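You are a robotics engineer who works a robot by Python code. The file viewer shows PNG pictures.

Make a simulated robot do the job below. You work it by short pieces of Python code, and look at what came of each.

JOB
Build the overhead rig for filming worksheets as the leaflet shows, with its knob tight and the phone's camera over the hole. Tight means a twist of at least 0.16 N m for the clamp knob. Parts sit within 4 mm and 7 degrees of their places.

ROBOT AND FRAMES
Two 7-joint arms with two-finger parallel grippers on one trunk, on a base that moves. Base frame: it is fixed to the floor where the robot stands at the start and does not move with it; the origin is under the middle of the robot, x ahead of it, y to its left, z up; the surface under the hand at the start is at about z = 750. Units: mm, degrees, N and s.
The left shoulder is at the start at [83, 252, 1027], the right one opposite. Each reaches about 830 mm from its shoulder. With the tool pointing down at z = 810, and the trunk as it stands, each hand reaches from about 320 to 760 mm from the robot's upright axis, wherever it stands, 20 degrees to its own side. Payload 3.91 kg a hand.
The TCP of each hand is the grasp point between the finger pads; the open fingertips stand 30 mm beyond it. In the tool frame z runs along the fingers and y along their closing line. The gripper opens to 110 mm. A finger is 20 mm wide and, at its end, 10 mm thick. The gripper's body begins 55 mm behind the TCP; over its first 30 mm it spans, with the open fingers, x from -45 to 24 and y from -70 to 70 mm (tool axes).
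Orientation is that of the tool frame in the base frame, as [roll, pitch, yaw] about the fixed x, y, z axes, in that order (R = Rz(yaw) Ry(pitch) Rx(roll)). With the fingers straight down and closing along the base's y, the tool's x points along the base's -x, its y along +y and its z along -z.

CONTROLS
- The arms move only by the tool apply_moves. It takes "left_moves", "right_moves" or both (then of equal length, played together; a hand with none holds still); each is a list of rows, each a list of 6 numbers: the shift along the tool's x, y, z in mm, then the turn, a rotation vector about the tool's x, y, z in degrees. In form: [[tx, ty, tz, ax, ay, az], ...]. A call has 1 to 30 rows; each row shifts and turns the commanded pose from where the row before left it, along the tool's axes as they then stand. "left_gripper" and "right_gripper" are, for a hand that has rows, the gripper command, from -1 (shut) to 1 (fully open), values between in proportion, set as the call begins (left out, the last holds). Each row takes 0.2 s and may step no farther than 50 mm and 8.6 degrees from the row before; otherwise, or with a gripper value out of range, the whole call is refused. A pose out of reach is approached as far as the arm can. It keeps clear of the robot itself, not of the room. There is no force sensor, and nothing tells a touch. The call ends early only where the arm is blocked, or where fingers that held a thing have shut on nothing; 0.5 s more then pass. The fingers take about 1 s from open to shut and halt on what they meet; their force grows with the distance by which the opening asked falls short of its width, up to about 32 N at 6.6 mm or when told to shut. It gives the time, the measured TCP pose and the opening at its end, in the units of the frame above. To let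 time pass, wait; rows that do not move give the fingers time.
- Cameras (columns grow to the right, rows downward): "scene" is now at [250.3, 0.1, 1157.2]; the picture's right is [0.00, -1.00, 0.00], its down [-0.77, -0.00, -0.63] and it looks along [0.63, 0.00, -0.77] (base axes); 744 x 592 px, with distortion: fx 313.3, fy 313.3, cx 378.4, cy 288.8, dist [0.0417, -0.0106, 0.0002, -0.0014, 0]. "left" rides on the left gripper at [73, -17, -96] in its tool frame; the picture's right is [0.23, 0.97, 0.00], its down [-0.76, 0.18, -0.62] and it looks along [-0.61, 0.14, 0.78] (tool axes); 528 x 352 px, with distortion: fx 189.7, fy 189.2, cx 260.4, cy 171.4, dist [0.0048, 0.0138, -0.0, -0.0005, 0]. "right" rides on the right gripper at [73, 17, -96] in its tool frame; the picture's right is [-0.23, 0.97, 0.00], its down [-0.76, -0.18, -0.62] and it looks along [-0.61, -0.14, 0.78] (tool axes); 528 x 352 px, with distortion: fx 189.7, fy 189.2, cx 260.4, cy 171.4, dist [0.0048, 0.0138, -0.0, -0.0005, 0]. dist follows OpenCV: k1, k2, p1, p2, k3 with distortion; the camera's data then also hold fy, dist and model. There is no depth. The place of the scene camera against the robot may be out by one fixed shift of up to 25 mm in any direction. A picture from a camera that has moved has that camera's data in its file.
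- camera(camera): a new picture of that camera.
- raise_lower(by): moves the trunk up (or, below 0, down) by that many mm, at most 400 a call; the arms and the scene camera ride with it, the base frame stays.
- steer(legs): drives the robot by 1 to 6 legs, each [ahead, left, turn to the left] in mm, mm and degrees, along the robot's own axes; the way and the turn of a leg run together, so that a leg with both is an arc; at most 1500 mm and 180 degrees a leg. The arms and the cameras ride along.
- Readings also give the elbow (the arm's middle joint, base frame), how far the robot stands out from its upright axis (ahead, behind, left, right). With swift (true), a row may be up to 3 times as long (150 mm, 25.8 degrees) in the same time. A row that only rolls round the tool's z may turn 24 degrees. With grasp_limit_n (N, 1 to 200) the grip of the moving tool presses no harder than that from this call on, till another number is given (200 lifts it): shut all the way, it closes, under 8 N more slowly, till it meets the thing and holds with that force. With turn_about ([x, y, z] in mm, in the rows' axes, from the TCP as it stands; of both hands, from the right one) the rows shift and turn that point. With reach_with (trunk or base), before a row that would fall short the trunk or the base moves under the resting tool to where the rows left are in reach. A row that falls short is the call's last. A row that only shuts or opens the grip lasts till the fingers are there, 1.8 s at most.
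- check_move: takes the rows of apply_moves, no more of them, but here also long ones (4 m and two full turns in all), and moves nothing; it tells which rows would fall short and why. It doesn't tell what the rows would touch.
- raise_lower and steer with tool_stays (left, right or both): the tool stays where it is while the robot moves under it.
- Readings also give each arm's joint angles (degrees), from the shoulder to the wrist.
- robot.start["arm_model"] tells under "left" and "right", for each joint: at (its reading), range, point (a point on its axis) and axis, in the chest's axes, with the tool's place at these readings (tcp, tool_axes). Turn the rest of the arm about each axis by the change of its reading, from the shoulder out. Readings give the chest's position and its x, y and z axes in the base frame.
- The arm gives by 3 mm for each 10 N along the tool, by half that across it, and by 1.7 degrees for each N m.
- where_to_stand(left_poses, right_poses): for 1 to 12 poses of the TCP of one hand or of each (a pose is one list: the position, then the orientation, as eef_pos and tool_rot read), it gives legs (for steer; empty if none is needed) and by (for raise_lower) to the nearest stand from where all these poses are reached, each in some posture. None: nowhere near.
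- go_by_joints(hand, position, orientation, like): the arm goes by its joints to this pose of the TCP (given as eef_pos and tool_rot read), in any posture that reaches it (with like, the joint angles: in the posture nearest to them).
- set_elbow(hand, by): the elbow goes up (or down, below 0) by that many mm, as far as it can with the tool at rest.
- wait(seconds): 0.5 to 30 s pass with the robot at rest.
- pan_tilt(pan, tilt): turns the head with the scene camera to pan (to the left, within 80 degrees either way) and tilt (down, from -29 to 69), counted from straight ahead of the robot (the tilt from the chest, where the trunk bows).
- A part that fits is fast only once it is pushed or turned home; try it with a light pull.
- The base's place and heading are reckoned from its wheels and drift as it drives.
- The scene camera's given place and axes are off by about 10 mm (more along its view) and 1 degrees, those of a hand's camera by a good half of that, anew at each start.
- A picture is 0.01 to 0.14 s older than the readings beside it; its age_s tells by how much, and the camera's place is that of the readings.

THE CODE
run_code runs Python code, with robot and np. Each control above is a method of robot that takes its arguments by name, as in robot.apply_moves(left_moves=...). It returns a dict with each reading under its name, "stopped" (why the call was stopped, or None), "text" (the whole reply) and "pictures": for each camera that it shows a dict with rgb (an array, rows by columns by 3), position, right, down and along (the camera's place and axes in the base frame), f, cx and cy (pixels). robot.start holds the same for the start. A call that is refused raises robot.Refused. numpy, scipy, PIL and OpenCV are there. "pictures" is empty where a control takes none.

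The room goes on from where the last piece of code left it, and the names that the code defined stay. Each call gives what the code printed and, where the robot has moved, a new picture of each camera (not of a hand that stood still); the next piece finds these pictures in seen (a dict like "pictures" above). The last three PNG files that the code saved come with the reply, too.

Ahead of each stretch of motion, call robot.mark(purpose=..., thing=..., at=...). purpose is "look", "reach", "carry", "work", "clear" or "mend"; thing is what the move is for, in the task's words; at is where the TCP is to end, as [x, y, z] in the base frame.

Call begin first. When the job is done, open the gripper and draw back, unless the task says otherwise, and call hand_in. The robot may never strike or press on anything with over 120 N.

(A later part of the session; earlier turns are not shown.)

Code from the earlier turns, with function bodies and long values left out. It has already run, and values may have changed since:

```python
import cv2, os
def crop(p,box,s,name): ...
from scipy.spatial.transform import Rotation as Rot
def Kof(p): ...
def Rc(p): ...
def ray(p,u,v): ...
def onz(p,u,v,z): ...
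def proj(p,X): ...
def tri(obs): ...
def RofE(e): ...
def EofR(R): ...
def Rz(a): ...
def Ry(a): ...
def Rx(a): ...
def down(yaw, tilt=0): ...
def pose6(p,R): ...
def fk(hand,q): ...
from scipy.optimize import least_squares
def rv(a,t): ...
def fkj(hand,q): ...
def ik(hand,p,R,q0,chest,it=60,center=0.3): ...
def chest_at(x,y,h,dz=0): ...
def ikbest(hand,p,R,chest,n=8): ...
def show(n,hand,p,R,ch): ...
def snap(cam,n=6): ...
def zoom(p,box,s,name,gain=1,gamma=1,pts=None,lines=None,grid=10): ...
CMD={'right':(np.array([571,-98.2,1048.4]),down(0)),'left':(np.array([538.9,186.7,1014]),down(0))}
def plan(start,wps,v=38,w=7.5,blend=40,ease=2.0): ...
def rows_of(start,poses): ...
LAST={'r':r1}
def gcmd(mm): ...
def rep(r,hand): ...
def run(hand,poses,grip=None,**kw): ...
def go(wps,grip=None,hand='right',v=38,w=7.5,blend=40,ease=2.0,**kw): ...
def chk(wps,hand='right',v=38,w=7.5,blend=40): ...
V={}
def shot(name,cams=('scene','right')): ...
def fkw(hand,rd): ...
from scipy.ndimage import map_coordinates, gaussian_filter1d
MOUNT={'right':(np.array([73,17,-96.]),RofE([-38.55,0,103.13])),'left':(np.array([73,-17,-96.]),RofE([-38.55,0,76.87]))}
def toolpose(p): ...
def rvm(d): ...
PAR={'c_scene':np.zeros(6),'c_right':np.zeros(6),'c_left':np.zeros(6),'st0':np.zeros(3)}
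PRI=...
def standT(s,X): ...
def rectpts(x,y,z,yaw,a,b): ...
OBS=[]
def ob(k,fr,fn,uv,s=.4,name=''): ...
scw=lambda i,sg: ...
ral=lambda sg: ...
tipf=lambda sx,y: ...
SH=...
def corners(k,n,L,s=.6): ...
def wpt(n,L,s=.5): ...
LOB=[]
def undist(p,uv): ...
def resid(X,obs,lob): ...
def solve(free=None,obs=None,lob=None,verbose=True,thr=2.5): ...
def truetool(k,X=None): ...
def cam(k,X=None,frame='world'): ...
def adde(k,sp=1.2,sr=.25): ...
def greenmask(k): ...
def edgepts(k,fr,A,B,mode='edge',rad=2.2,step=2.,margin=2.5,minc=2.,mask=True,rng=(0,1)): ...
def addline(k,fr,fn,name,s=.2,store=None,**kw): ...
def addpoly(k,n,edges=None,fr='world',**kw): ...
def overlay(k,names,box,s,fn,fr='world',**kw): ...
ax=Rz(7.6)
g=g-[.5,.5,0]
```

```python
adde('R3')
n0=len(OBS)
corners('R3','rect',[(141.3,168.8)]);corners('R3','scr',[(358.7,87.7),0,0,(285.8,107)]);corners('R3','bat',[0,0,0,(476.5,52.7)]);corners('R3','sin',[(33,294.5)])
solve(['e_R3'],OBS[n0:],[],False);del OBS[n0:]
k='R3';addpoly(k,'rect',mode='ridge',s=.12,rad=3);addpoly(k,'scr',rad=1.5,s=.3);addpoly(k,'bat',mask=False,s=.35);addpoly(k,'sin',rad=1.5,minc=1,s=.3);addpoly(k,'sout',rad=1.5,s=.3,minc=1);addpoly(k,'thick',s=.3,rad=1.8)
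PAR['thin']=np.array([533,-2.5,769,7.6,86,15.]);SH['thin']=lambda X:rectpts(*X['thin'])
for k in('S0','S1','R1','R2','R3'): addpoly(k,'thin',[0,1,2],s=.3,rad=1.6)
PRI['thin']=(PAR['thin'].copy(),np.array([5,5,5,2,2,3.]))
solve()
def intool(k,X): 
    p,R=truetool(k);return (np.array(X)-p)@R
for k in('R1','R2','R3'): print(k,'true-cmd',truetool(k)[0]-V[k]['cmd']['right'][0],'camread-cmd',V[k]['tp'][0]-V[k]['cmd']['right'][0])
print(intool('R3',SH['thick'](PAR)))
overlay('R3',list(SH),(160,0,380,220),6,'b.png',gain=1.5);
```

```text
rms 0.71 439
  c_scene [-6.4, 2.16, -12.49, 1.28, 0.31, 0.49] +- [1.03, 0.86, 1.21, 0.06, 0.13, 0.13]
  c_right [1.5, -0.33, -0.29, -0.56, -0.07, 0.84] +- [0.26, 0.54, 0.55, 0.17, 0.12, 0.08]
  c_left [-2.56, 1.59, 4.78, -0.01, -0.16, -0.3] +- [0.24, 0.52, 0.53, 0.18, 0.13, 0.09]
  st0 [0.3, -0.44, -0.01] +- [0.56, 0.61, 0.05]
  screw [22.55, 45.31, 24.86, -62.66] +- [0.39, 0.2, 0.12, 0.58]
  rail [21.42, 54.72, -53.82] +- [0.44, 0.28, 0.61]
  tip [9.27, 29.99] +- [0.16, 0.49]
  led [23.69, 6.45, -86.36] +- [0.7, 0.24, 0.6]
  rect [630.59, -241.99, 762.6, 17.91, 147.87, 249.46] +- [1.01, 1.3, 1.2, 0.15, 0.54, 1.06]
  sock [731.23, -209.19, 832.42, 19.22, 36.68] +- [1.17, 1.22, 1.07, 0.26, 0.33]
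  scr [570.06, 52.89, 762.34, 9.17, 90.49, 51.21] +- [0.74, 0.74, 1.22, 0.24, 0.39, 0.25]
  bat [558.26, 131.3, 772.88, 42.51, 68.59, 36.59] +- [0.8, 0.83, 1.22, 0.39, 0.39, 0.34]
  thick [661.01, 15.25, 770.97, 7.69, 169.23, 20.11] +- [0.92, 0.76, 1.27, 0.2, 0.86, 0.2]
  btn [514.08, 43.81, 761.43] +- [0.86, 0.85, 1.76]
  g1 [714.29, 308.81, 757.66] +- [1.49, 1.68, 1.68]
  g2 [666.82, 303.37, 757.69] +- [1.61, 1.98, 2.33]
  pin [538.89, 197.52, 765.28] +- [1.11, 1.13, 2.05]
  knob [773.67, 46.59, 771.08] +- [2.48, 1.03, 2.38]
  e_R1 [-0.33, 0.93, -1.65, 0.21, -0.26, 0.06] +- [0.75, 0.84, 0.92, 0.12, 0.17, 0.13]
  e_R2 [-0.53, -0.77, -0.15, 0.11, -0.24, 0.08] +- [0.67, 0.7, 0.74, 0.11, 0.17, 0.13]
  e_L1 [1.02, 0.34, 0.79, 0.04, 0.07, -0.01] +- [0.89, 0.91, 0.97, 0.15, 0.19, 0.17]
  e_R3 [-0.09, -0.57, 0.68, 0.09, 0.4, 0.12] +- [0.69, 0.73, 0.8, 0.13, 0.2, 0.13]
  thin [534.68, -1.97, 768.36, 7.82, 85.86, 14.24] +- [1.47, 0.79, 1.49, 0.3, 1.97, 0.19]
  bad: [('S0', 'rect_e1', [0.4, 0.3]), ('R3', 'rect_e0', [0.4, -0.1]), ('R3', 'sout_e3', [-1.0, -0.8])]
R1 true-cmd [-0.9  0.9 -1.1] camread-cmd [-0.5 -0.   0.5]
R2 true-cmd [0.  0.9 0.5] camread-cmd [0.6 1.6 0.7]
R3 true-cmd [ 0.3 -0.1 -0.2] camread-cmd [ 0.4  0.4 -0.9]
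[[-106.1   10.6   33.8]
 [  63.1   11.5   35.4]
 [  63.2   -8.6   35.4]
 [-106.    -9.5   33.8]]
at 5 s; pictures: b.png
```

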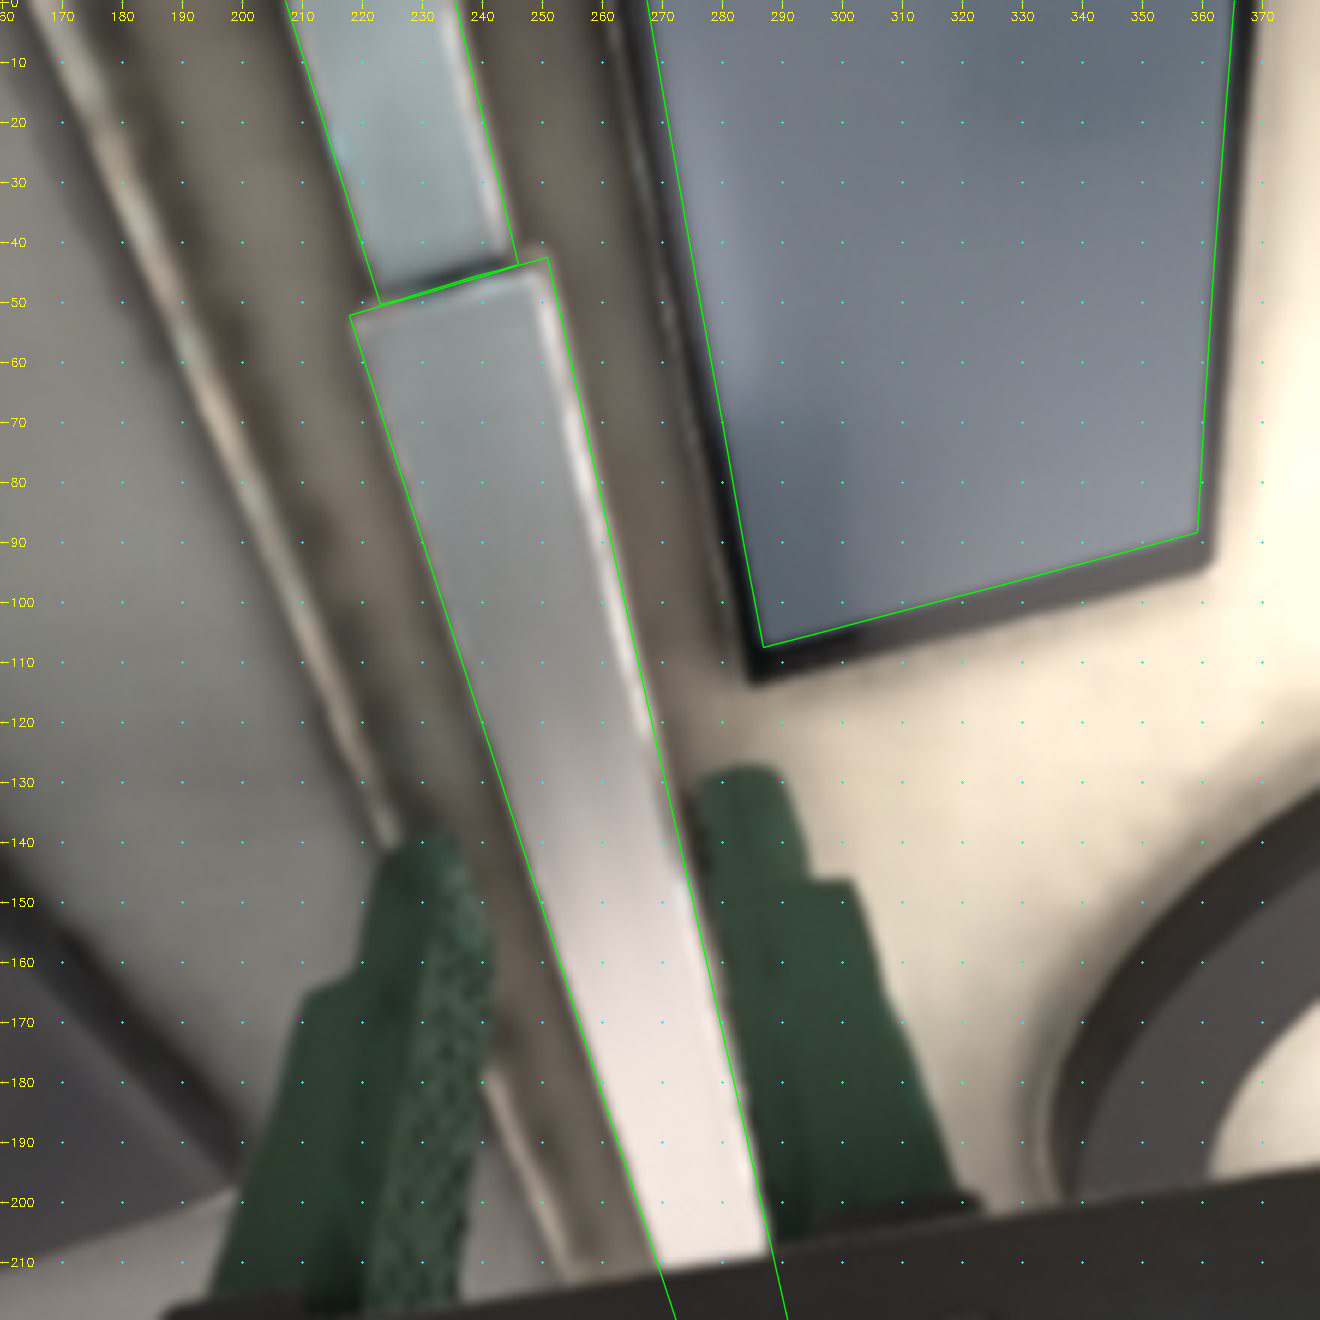

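```python
def grip(mm,hand='right',**kw): return run(hand,[CMD[hand]],mm,**kw)
p,R=CMD['right']
go([(p+[-.1,.8,-21],R)],v=15)
grip(0)
shot('4')
zoom(V['R4'],(160,0,380,220),6,'b.png',gain=1.5);
```

```text
t 6.0 stop None | cmd [639.8  12.2 785. ] meas-cmd [ 0.  -0.6  0.8] rot [-0.11, 0.09, 0.3] gap 30.1 
   q [122.9, 10.6, -97.4, 91.8, -91.5, 82.5, -106.4] elbow [565.4, -285.0, 1018.0] chest [217.1, -0.3, 1041.2]
t 6.8 stop None | cmd [639.8  12.2 785. ] meas-cmd [ 0.1 -0.7  1. ] rot [-0.03, 0.2, -0.1] gap 19.6 
   q [122.9, 10.6, -97.4, 91.9, -91.5, 82.5, -106.0] elbow [565.4, -285.0, 1018.0] chest [217.1, -0.3, 1041.2]
at 7 s; pictures: scene, right, b.png
```

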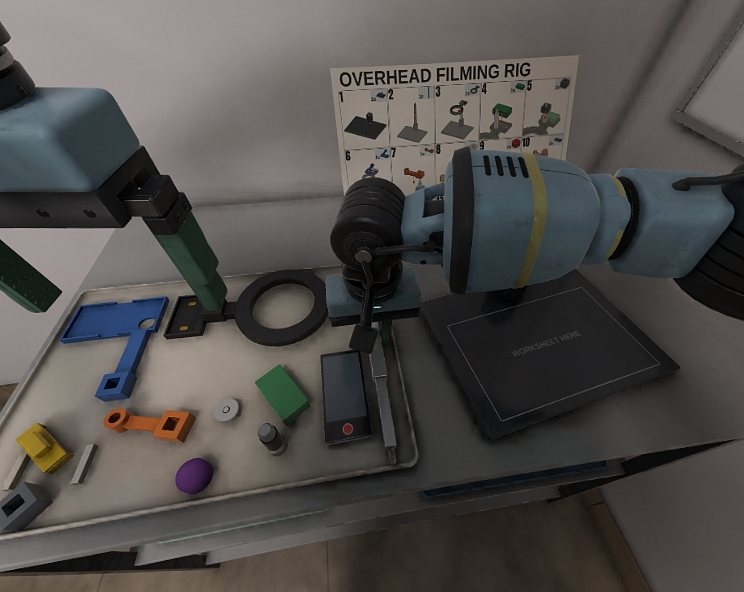

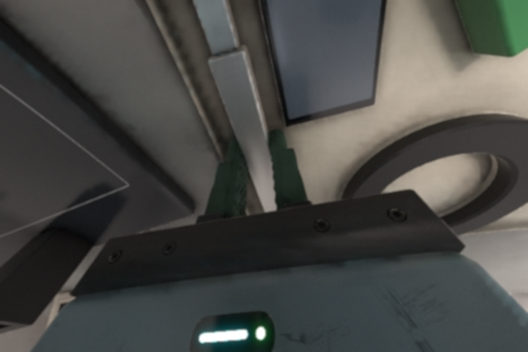

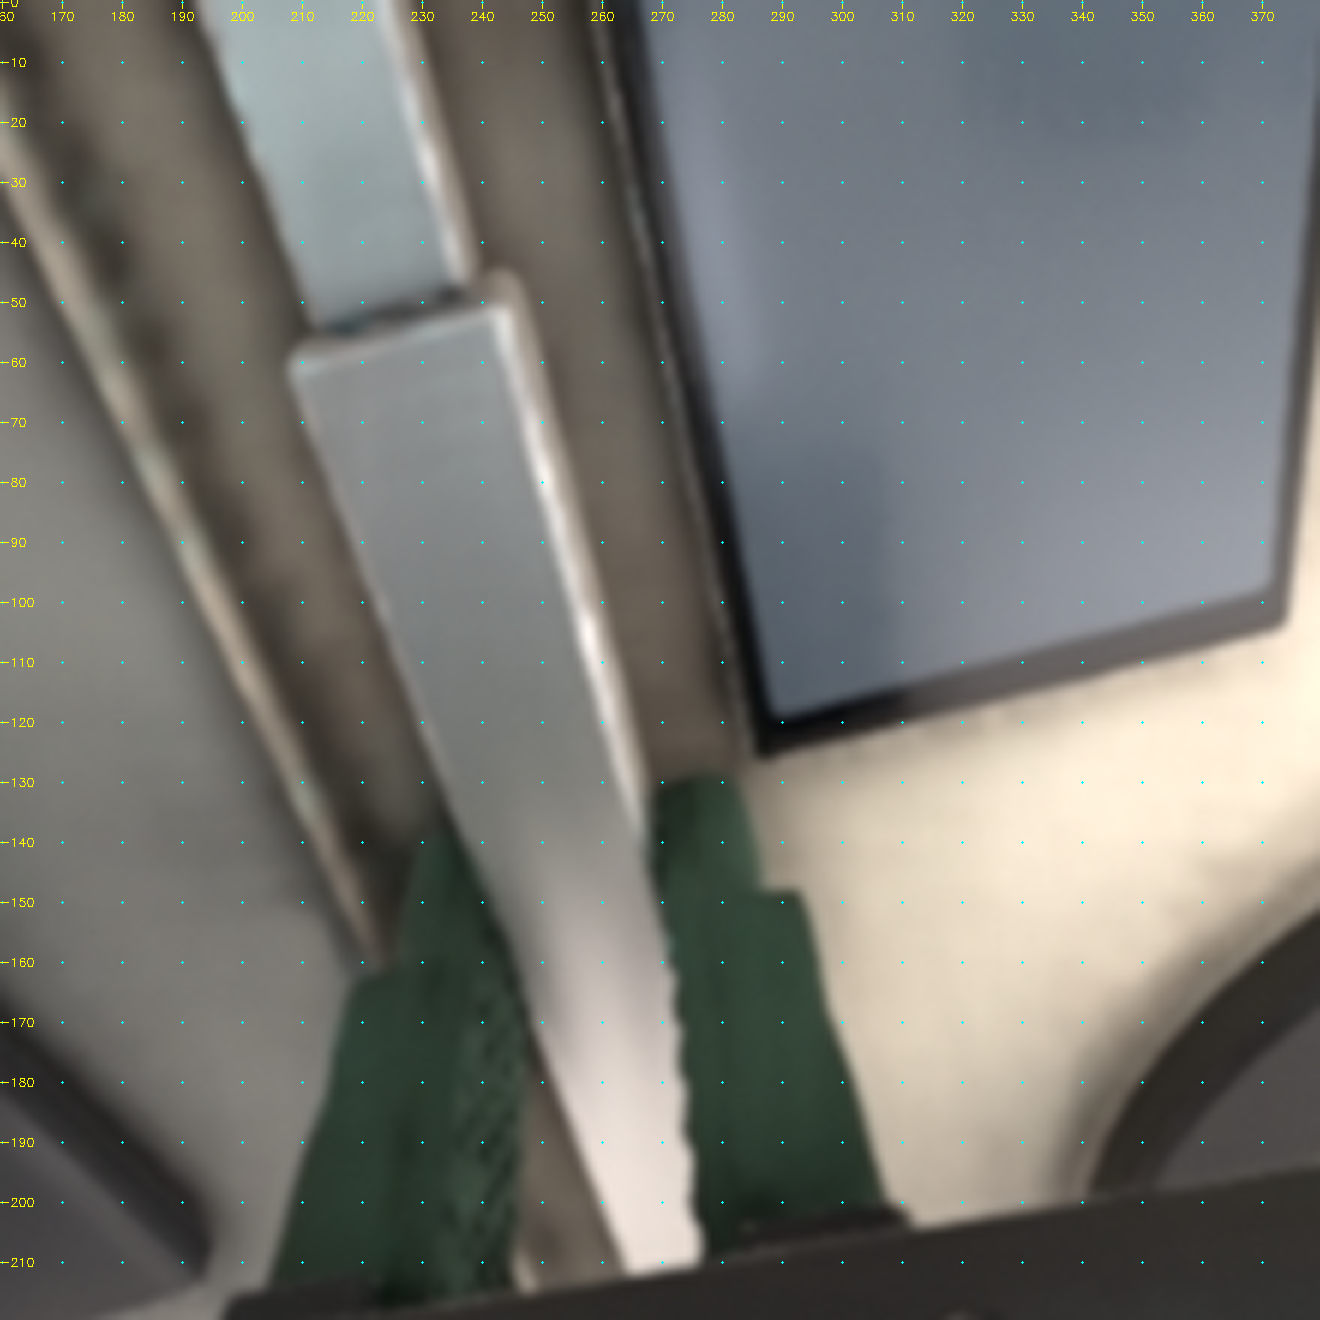

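```python
def curchest():
    r=LAST['r'];return np.array(r['chest position']),Rot.from_matrix(np.array(r['chest axes']).T).as_matrix()
def sim(wps,pts=(),hand='right',every=2,q0=None,start=None,chest=None,**kw):
    q=np.array(LAST['r'][hand+'_joint angles']) if q0 is None else q0;ch=chest or curchest();ps=plan(start or CMD[hand],wps,**kw)
    for i,(p,R) in enumerate(ps):
        q,e,el=ik(hand,p,R,q,ch,it=14,center=.15)
        if i%every==0 or i==len(ps)-1 or e>1: print(i,'e%.0f'%e,q.round(),'el',el.round(),'wr',(p-190*R[:,2]).round(),*[(p+R@x).round() for x in pts])
    return q
YAW=17.9;SOCK=np.array([731.2,-209.2,832.4])
Rp=down(YAW+90,90)@Rz(180)
endT=np.array([-106,0,23.5])
tgt=SOCK+[0,0,14]-Rp@endT
p,R=CMD['right']
wp=[(p+[0,0,90],R),(tgt+[-15,0,35],Rp),(tgt,Rp,20)]
sim(wp,[endT,np.array([168,0,23.5])],every=1);chk(wp)
c=cam('S4');print('leaflet',onz(c,350.5,253.5,750),onz(c,556.5,232.5,750),tri([(cam('S0'),337,42),(c,330,67.5)]))
print('marker',tri([(cam('S0'),719,143),(cam('R0'),63,253)]))
```

```text
0 e0 [ 124.   11.  -97.   92.  -91.   83. -106.] el [ 566. -285. 1023.] wr [640.  12. 984.] [745.  26. 771.] [473. -10. 771.]
1 e0 [ 126.   11.  -95.   93.  -88.   85. -106.] el [ 566. -286. 1038.] wr [ 640.   12. 1012.] [745.  26. 798.] [473. -10. 798.]
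2 e0 [ 129.   12.  -93.   93.  -84.   87. -106.] el [ 565. -292. 1057.] wr [ 645.    6. 1048.] [746.  22. 832.] [474. -11. 837.]
3 e0 [ 130.   15.  -90.   91.  -78.   88. -107.] el [ 561. -310. 1061.] wr [ 666.  -20. 1069.] [749.   1. 847.] [477. -14. 874.]
4 e0 [ 129.   18.  -89.   89.  -73.   89. -108.] el [ 558. -328. 1057.] wr [ 687.  -48. 1075.] [751. -19. 848.] [482. -18. 899.]
5 e0 [ 128.   21.  -87.   87.  -68.   89. -108.] el [ 554. -344. 1051.] wr [ 706.  -76. 1077.] [752. -38. 846.] [489. -23. 922.]
6 e0 [ 127.   24.  -86.   85.  -63.   90. -109.] el [ 550. -359. 1045.] wr [ 724. -105. 1076.] [752. -57. 845.] [499. -29. 945.]
7 e0 [ 125.   26.  -84.   82.  -59.   91. -109.] el [ 546. -372. 1039.] wr [ 740. -135. 1074.] [751. -74. 844.] [510. -36. 968.]
8 e0 [ 124.   28.  -83.   80.  -54.   92. -108.] el [ 541. -384. 1033.] wr [ 754. -164. 1070.] [750. -91. 843.] [524. -44. 991.]
9 e0 [ 123.   30.  -82.   77.  -50.   93. -108.] el [ 536. -395. 1027.] wr [ 767. -194. 1064.] [ 747. -107.  843.] [ 539.  -54. 1013.]
10 e0 [ 122.   32.  -81.   75.  -45.   94. -106.] el [ 531. -406. 1021.] wr [ 777. -223. 1058.] [ 744. -122.  844.] [ 556.  -66. 1035.]
11 e0 [ 120.   34.  -80.   73.  -41.   94. -105.] el [ 525. -415. 1016.] wr [ 785. -251. 1050.] [ 741. -136.  846.] [ 574.  -80. 1055.]
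12 e0 [ 119.   36.  -78.   71.  -36.   95. -103.] el [ 520. -424. 1010.] wr [ 790. -279. 1041.] [ 737. -149.  848.] [ 594.  -94. 1075.]
13 e0 [ 117.   38.  -77.   69.  -32.   95. -101.] el [ 514. -433. 1004.] wr [ 794. -306. 1031.] [ 733. -162.  851.] [ 614. -111. 1093.]
14 e0 [116.  39. -76.  67. -27.  95. -98.] el [ 508. -441.  998.] wr [ 795. -331. 1022.] [ 729. -173.  856.] [ 636. -129. 1110.]
15 e0 [114.  41. -75.  66. -23.  95. -96.] el [ 501. -450.  992.] wr [ 794. -355. 1012.] [ 725. -184.  861.] [ 658. -149. 1125.]
16 e0 [113.  43. -74.  65. -19.  94. -92.] el [ 493. -458.  986.] wr [ 791. -378. 1002.] [ 722. -194.  868.] [ 680. -171. 1138.]
17 e0 [111.  45. -72.  64. -15.  93. -89.] el [ 486. -466.  979.] wr [ 787. -400.  990.] [ 720. -203.  872.] [ 703. -194. 1146.]
18 e0 [109.  44. -72.  61. -13.  93. -89.] el [ 485. -465.  971.] wr [ 789. -412.  970.] [ 724. -209.  864.] [ 724. -209. 1138.]
19 e0 [108.  43. -72.  58. -14.  94. -90.] el [ 490. -457.  965.] wr [ 795. -412.  957.] [ 729. -209.  851.] [ 729. -209. 1125.]
20 e0 [108.  42. -71.  57. -14.  95. -91.] el [ 491. -455.  963.] wr [ 797. -412.  952.] [ 731. -209.  846.] [ 731. -209. 1120.]
21 rows: every row is in reach
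leaflet [839.9  57.4 750. ] [ 897.4 -361.3  750. ] (array([ 980.6,   76.8, 1013.2]), [array([-0.3, -0.2]), array([0.3, 0.2])])
marker (array([ 399.2, -167.5, 1097.4]), [array([ 17.6, -14.5]), array([ 19.8, -17.4])])
at 7 s; pictures: scene
```

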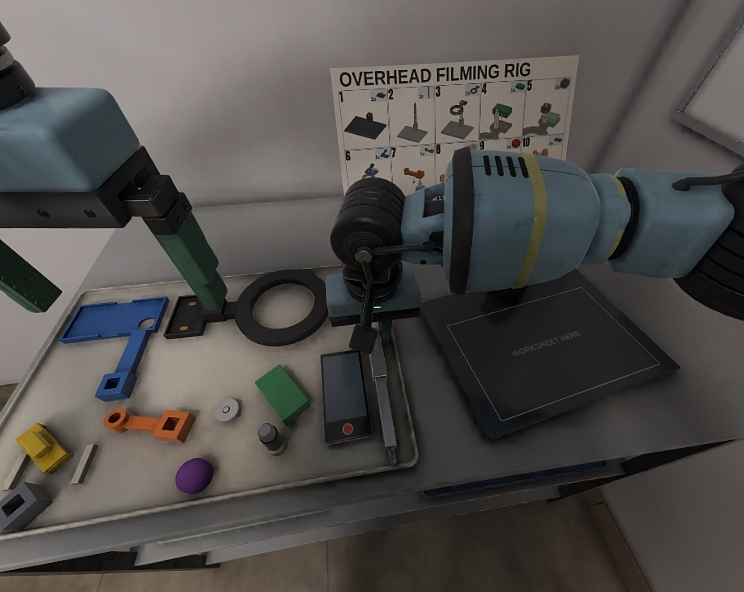

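```python
print('marker',tri([(cam('S0'),719,143),(cam('R1'),66,243)]))
print('tabFR',tri([(cam('S0'),720,323),(cam('R1'),39,99),(cam('R0'),102,158)]))
print(onz(cam('S0'),640,580,0),onz(cam('S0'),572,440,0),onz(cam('S1'),563,178,750))
# plane through ledge edge seen from two cameras
def line3(obs):
    N=[];d=[]
    for c,a,b in obs:
        n=np.cross(ray(c,*a),ray(c,*b));n/=np.linalg.norm(n);N.append(n);d.append(n@c['position'])
    return [np.r_[x,np.linalg.lstsq(np.array(N)[:,1:],np.array(d)-np.array(N)[:,0]*x,rcond=None)[0]] for x in(400,600,800)]
zoom(V['R1'],(0,180,130,290),8,'a.png');zoom(V['S0'],(660,100,744,180),8,'b.png',gain=1.5);zoom(V['R0'],(0,180,130,290),8,'c.png');
```

```text
marker (array([ 760.1, -554.9,  920.6]), [array([ 0.8, -0.5]), array([ 0.6, -0.4])])
tabFR (array([ 523.7, -527. ,  748.4]), [array([-1.3,  0.2]), array([ 1. , -0.5]), array([-1.4,  0.7])])
[ 210.6 -692.6    0. ] [ 555.1 -657.9    0. ] [1102.3 -452.3  750. ]
at 7 s; pictures: a.png, b.png, c.png
```

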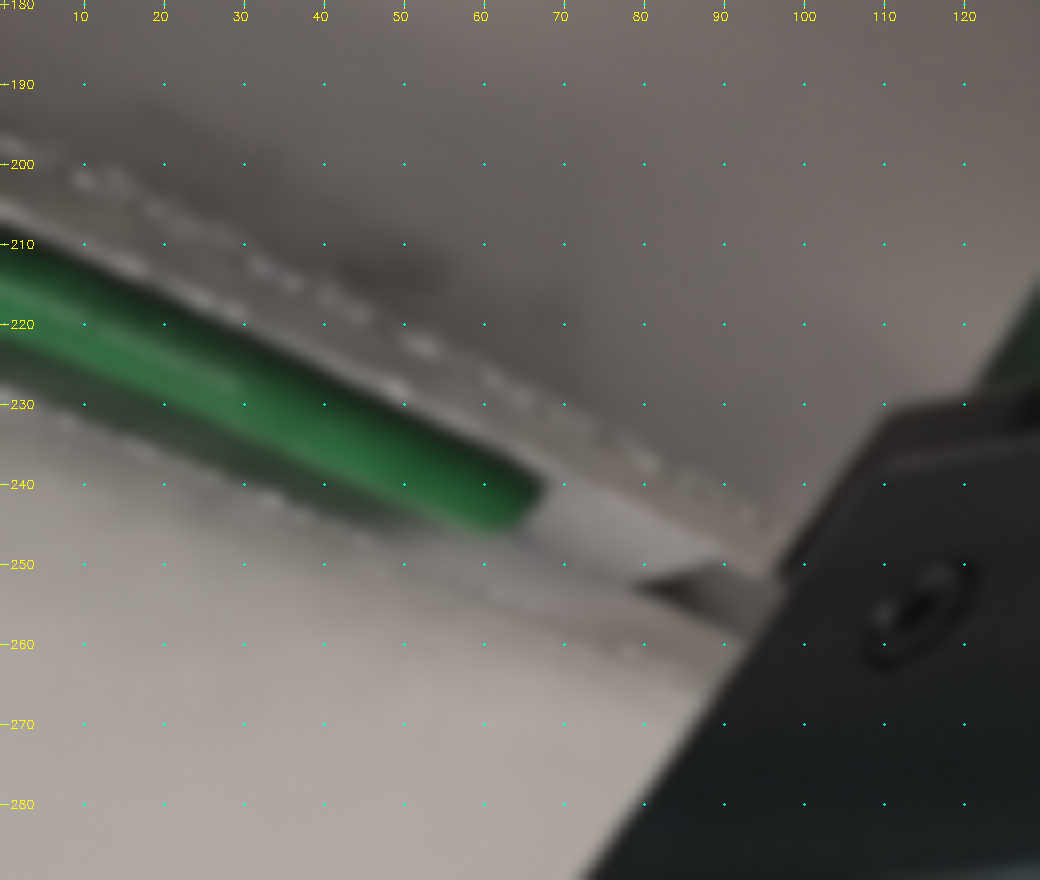

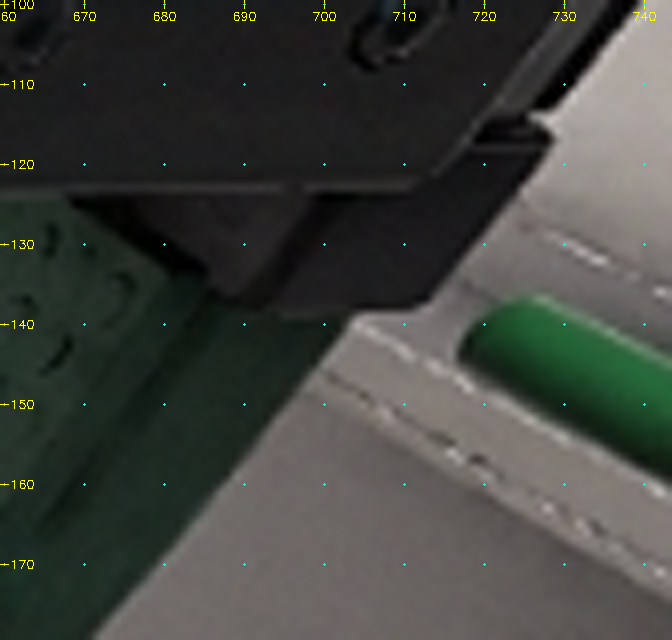

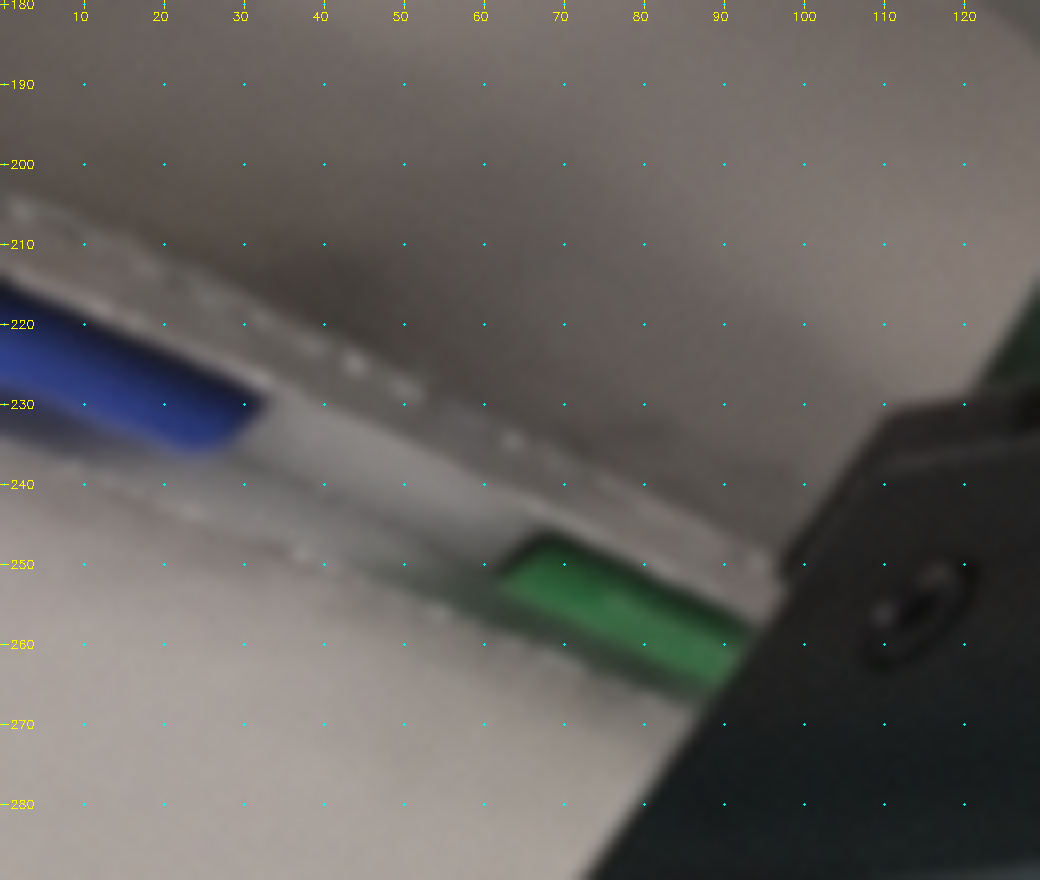

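```python
tgt=SOCK+[0,0,12]-Rp@endT
wp=[(p+[0,0,100],R),(tgt+[-3,8,26],Rp),(tgt,Rp,15)]
robot.mark(purpose="carry",thing="post",at=[float(x) for x in SOCK-[0,0,70]-Rp@endT])
go(wp)
shot('5',('scene','right','left'))
zoom(V['S5'],(325,45,585,260),6,'a.png',gain=1.5,grid=0)
zoom(V['S5'],(480,200,580,310),12,'b.png',gain=1.8);
```

```text
t 11.4 stop None | cmd [ 738.4 -231.6  950.4] meas-cmd [ 1.6 -0.4 -1.3] rot [0.16, -0.12, 0.1] gap 19.6 
   q [105.9, 41.4, -67.4, 56.8, -16.8, 95.3, -89.4] elbow [490.7, -453.3, 955.2] chest [218.2, -1.0, 1038.6]
at 11 s; pictures: scene, right, a.png, b.png
```

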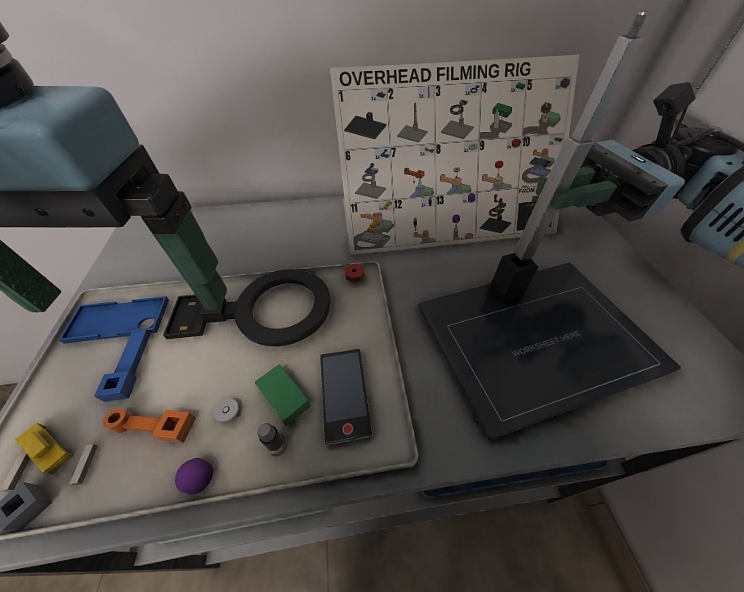

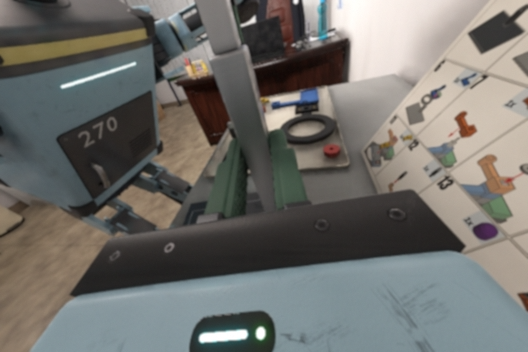

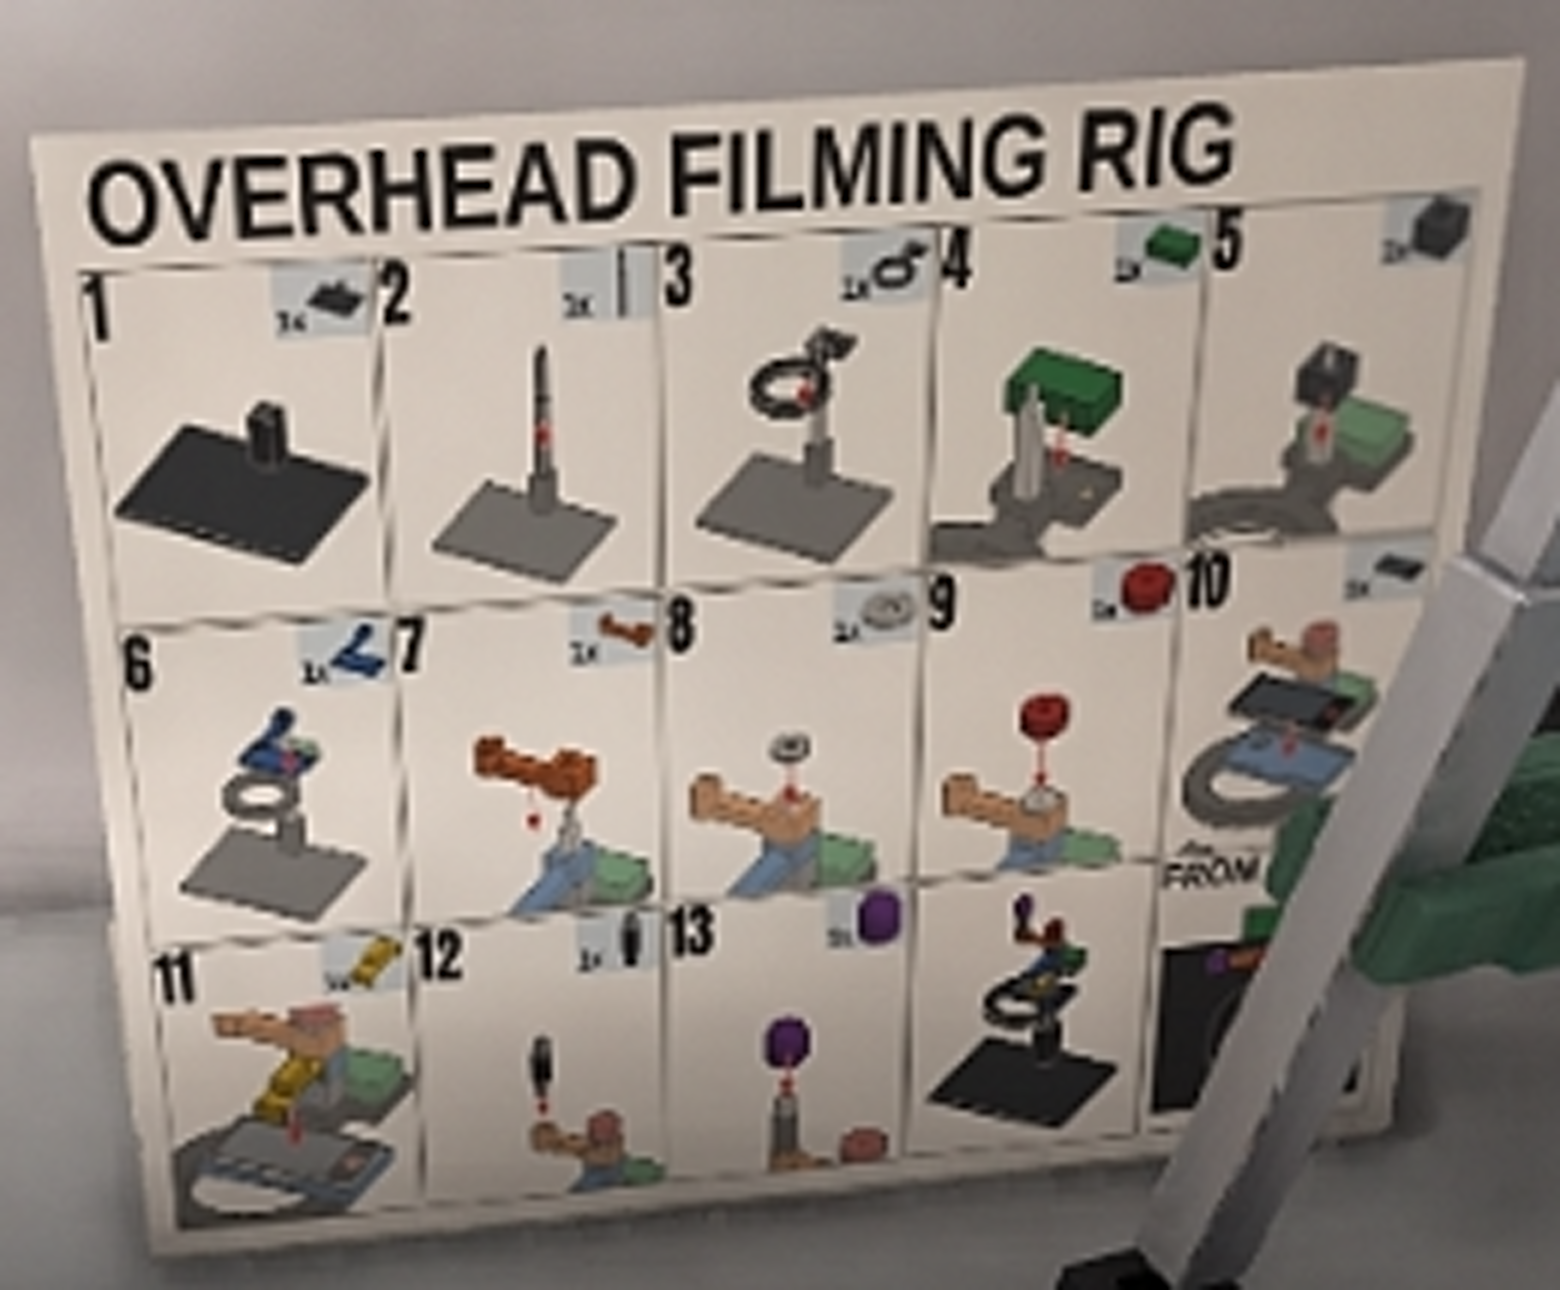

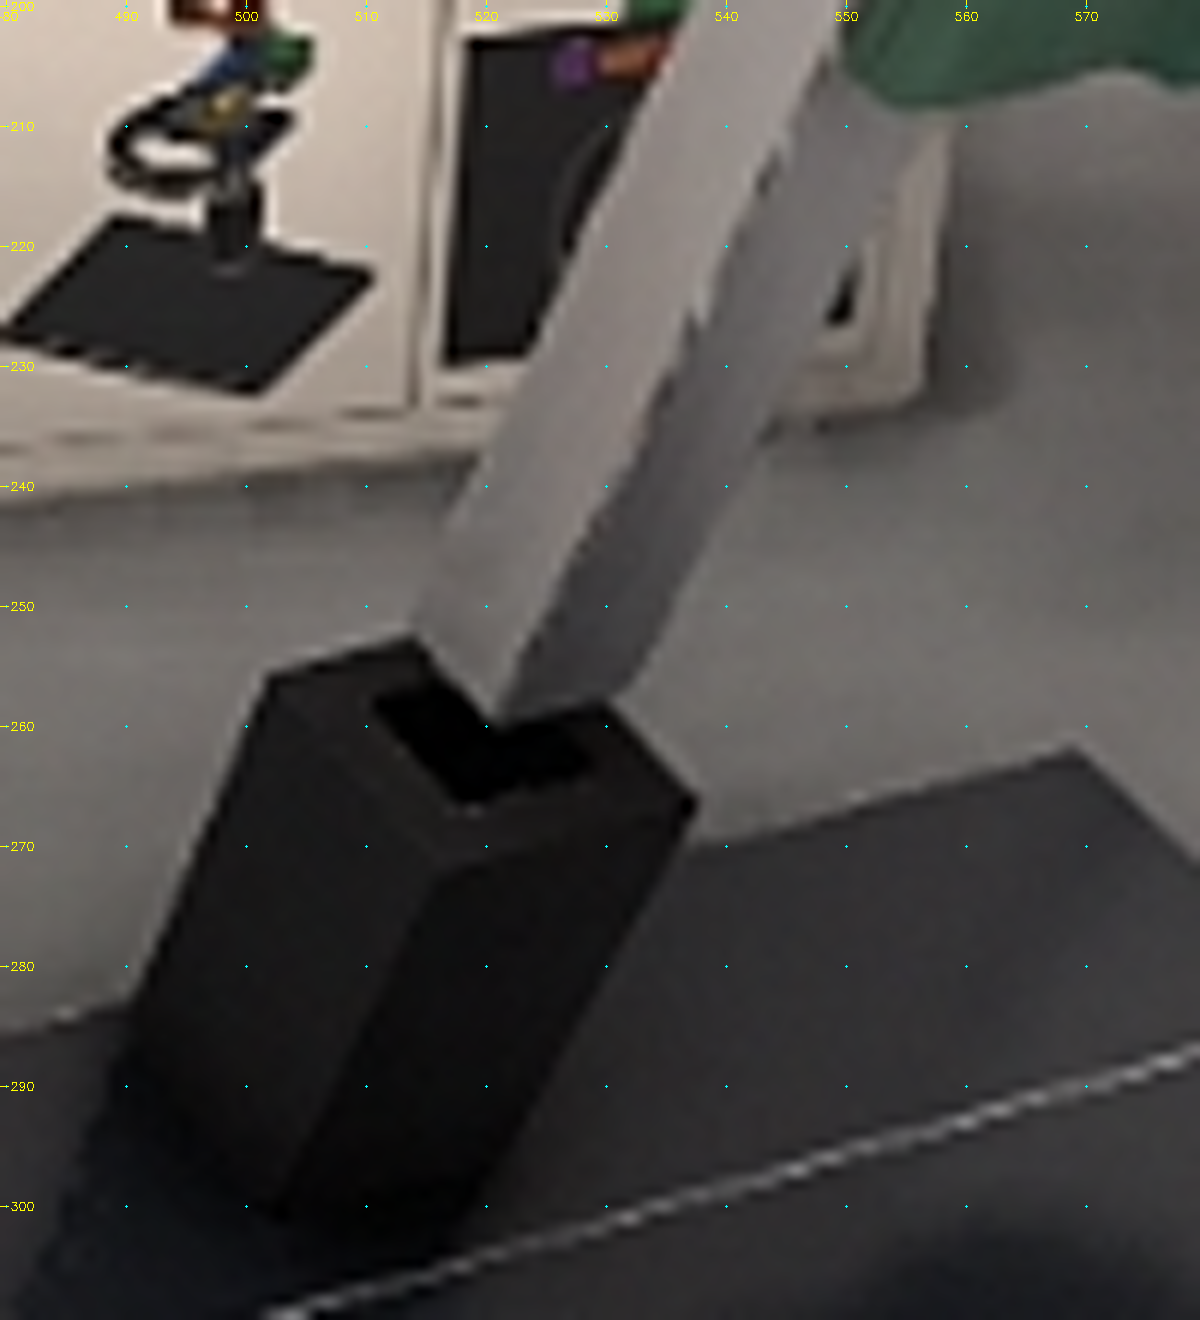

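```python
_cam0=cam
def cam(k,X=None,frame='world'):
    X=X or PAR;p=V[k];q={a:p[a] for a in('f','fy','cx','cy','dist','rgb','f32')}
    d=X['c_'+p['cam']]
    if p['cam']=='scene':
        if 'Rn' not in p: p['Rn']=Rot.from_matrix(Rc(p)).as_matrix()
        R=p['Rn'];o=p['position'];e=X.get(p.get('e','e_'+k))
        if e is not None: o=o+e[:3];R=rvm(e[3:])@R
    else:
        tp,tR=truetool(k,X);t,Rm=MOUNT[p['cam']];R=tR@Rm;o=tp+tR@t
    o=o+R@d[:3];R=R@rvm(d[3:])
    if frame=='world':
        A,b=standT(p['stand'],X);o=A@o+b;R=A@R
    else:
        tp,tR=truetool(frame[0].upper()+k[1:],X);o=tR.T@(o-tp);R=tR.T@R
    q.update(position=o,right=R[:,0],down=R[:,1],along=R[:,2]);return q
PAR['pin_h']=np.array([-106,0,23.5,0,0,0.]);PRI['pin_h']=(PAR['pin_h'].copy(),np.array([1.5,.3,1.5,.3,2,.5]))
def postsq(X,s,w):
    h=X['pin_h'];return h[:3]+np.array([[s,i*w/2,j*w/2] for i,j in((1,1),(-1,1),(-1,-1),(1,-1))])@rvm(h[3:]).T
def postwire(X):
    L=X['thick'][4];L2=X['thin'][4];A,B,Cc,D=postsq(X,0,20),postsq(X,L,20),postsq(X,L,14),postsq(X,L+L2,14)
    return [A,B,Cc,D]+[np.array([A[i],B[i]]) for i in range(4)]+[np.array([Cc[i],D[i]]) for i in range(4)]
overlay('S5',postwire(PAR),(480,0,700,290),4,'a.png',fr='right',gain=1.8)
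overlay('R5',postwire(PAR),(180,0,400,220),5,'b.png',fr='right',gain=1.3)
overlay('L5',postwire(PAR),(0,100,120,260),6,'c.png',fr='right',gain=1.8)
print([V[k]['position'] for k in('S1','S2','S3','S4','S5')], toolpose(V['R5'])[0]-CMD['right'][0], fkw('right',LAST['r'])[0]-CMD['right'][0])
```

```text
[array([ 401.1,    0.1, 1157.1]), array([ 400.9,    0.1, 1157.6]), array([ 400.9,    0.1, 1158. ]), array([ 400.8,    0.1, 1158. ]), array([ 401.1,    0.1, 1157.3])] [ 0.4  2.  -1. ] [ 2.4 -0.9 -0.2]
at 11 s; pictures: a.png, b.png, c.png
```

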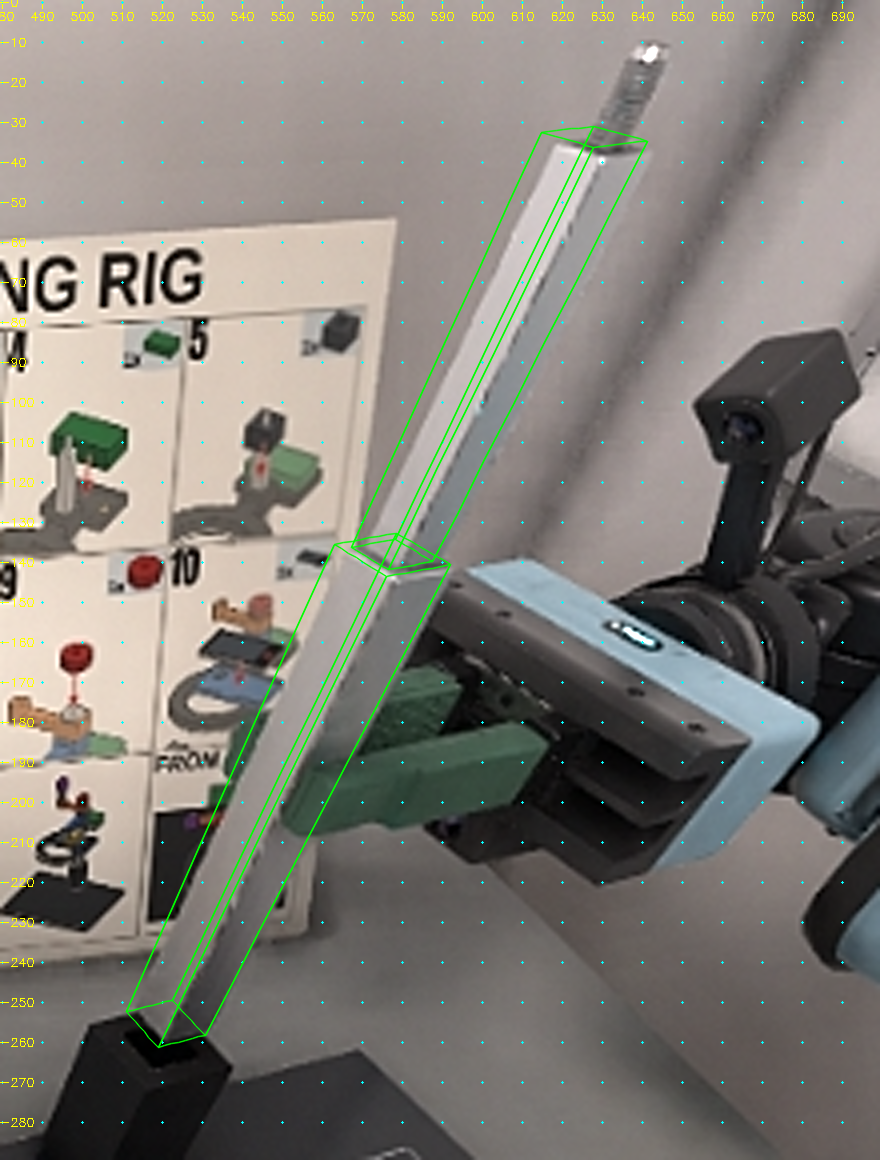

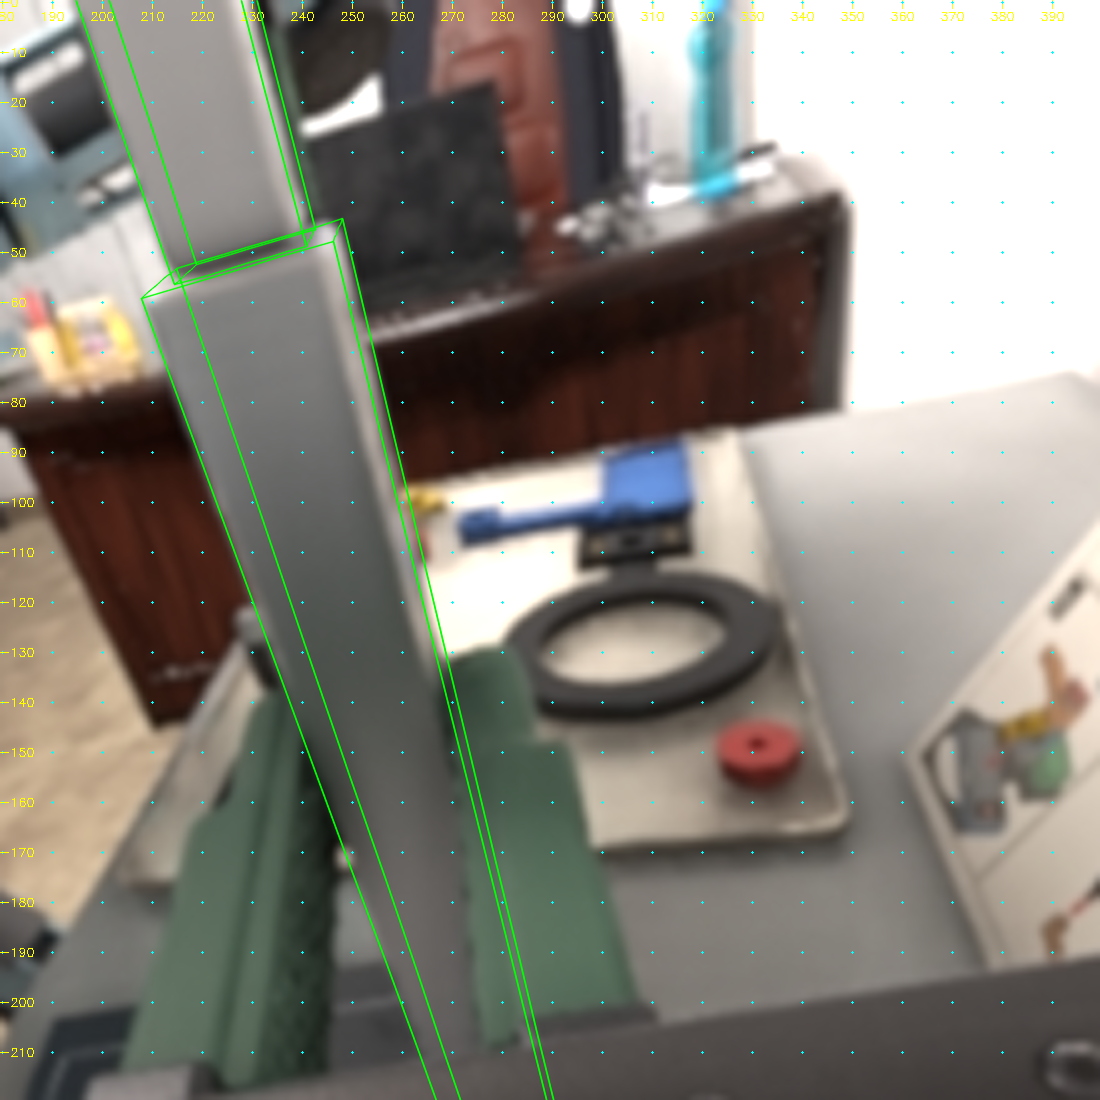

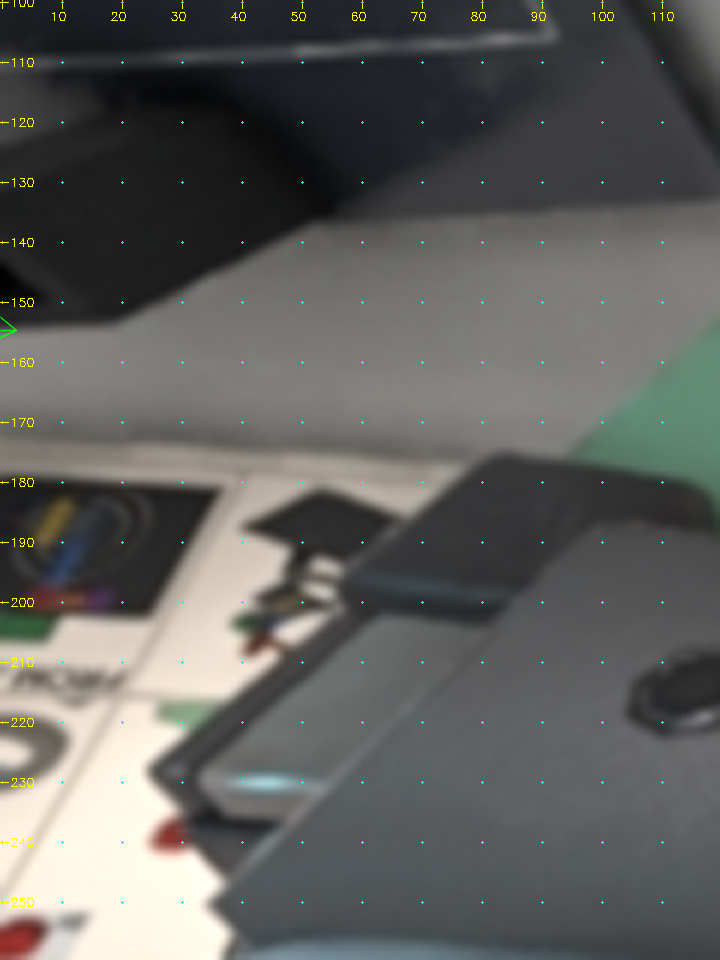

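```python
def toolpose_cam(p):
    t,Rm=MOUNT[p['cam']];R=Rot.from_matrix(Rc(p)).as_matrix()@Rm.T;return p['position']-R@t,R
def toolpose(p):
    h=p['cam'];a,A=toolpose_cam(p);b=np.array(p['rd'][h+'_eef_pos']);B=RofE(p['rd'][h+'_tool_rot']);c,Cc=p['cmd'][h]
    return .3*a+.3*b+.4*c,Rot.from_matrix([A,B]).mean().as_matrix()
for k in V:
    V[k].pop('tp',None)
    if k[0]=='R':
        c=V[k]['cmd']['right'];a=toolpose_cam(V[k]);f=fkw('right',V[k]['rd']);d=lambda A:np.round(np.degrees(Rot.from_matrix(A@c[1].T).as_rotvec()),2).tolist()
        print(k,a[0]-c[0],V[k]['rd']['right_eef_pos']-c[0],f[0]-c[0]-V[k]['rd']['chest position']+[216.3,0,1038.6],d(a[1]),d(RofE(V[k]['rd']['right_tool_rot'])),d(f[1]))
adde('R4');adde('R5');adde('S5',.3,.05)
addpoly('S5','rect',mode='ridge',s=.12)
n0=len(OBS);corners('R4','rect',[(128.5,185)]);corners('R4','scr',[(371,97.7),0,0,(288.5,119)]);solve(['e_R4'],OBS[n0:],[],False);del OBS[n0:]
k='R4';addpoly(k,'rect',mode='ridge',s=.12,rad=3);addpoly(k,'scr',rad=1.5,s=.3);addpoly(k,'bat',mask=False,s=.35)
wpt('knob',[('R5',331.2,148.2)],.3)
pq=lambda s,w,i:(lambda X:postsq(X,[0,X['thick'][4],X['thick'][4]+X['thin'][4]][s],w)[i])
c=cam('S5',PAR,'right');print(proj(c,postsq(PAR,0,20)),proj(cam('R5',PAR,'right'),postsq(PAR,169,20)))
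zoom(V['S5'],(545,125,690,225),10,'a.png',gain=2.2);
```

```text
R1 [-0.5 -0.   0.5] [-0.1 -0.6  0.2] [0.3 0.3 0.4] [-0.09, 0.01, -0.06] [-0.0, 0.1, 0.1] [-0.03, 0.01, -0.1]
R0 [-0.3  0.3  1.1] [ 0.4  0.3 -1. ] [150.3   0.2   0.6] [0.01, 0.01, 0.02] [0.0, -0.0, -0.0] [-0.03, -0.02, -0.12]
R2 [0.6 1.6 0.7] [ 2.8  0.2 -0.5] [ 0.6  1.3 -0.4] [-0.08, 0.11, -0.12] [-0.11, 0.09, -0.2] [-0.09, 0.16, -0.15]
R3 [ 0.4  0.4 -0.9] [0.3 0.1 0.7] [ 0.1 -0.4 -0.9] [-0.12, 0.14, 0.28] [-0.11, 0.09, 0.2] [-0.19, 0.12, 0.25]
R4 [ 0.  -0.4  0.4] [ 0.1 -0.7  1. ] [ 0.   0.4 -0.4] [-0.01, 0.19, -0.05] [-0.03, 0.2, -0.1] [-0.08, 0.06, -0.11]
R5 [ 0.4  2.  -1. ] [ 1.6 -0.4 -1.3] [ 0.5  0.1 -0.2] [0.17, -0.03, 0.01] [0.16, -0.12, 0.1] [0.19, -0.23, -0.02]
[[512.1 252.2]
 [520.1 261.1]
 [532.  258. ]
 [523.7 249.3]] [[248.1  43.7]
 [215.   53.6]
 [207.9  59.6]
 [246.3  48.3]]
at 11 s; pictures: a.png
```

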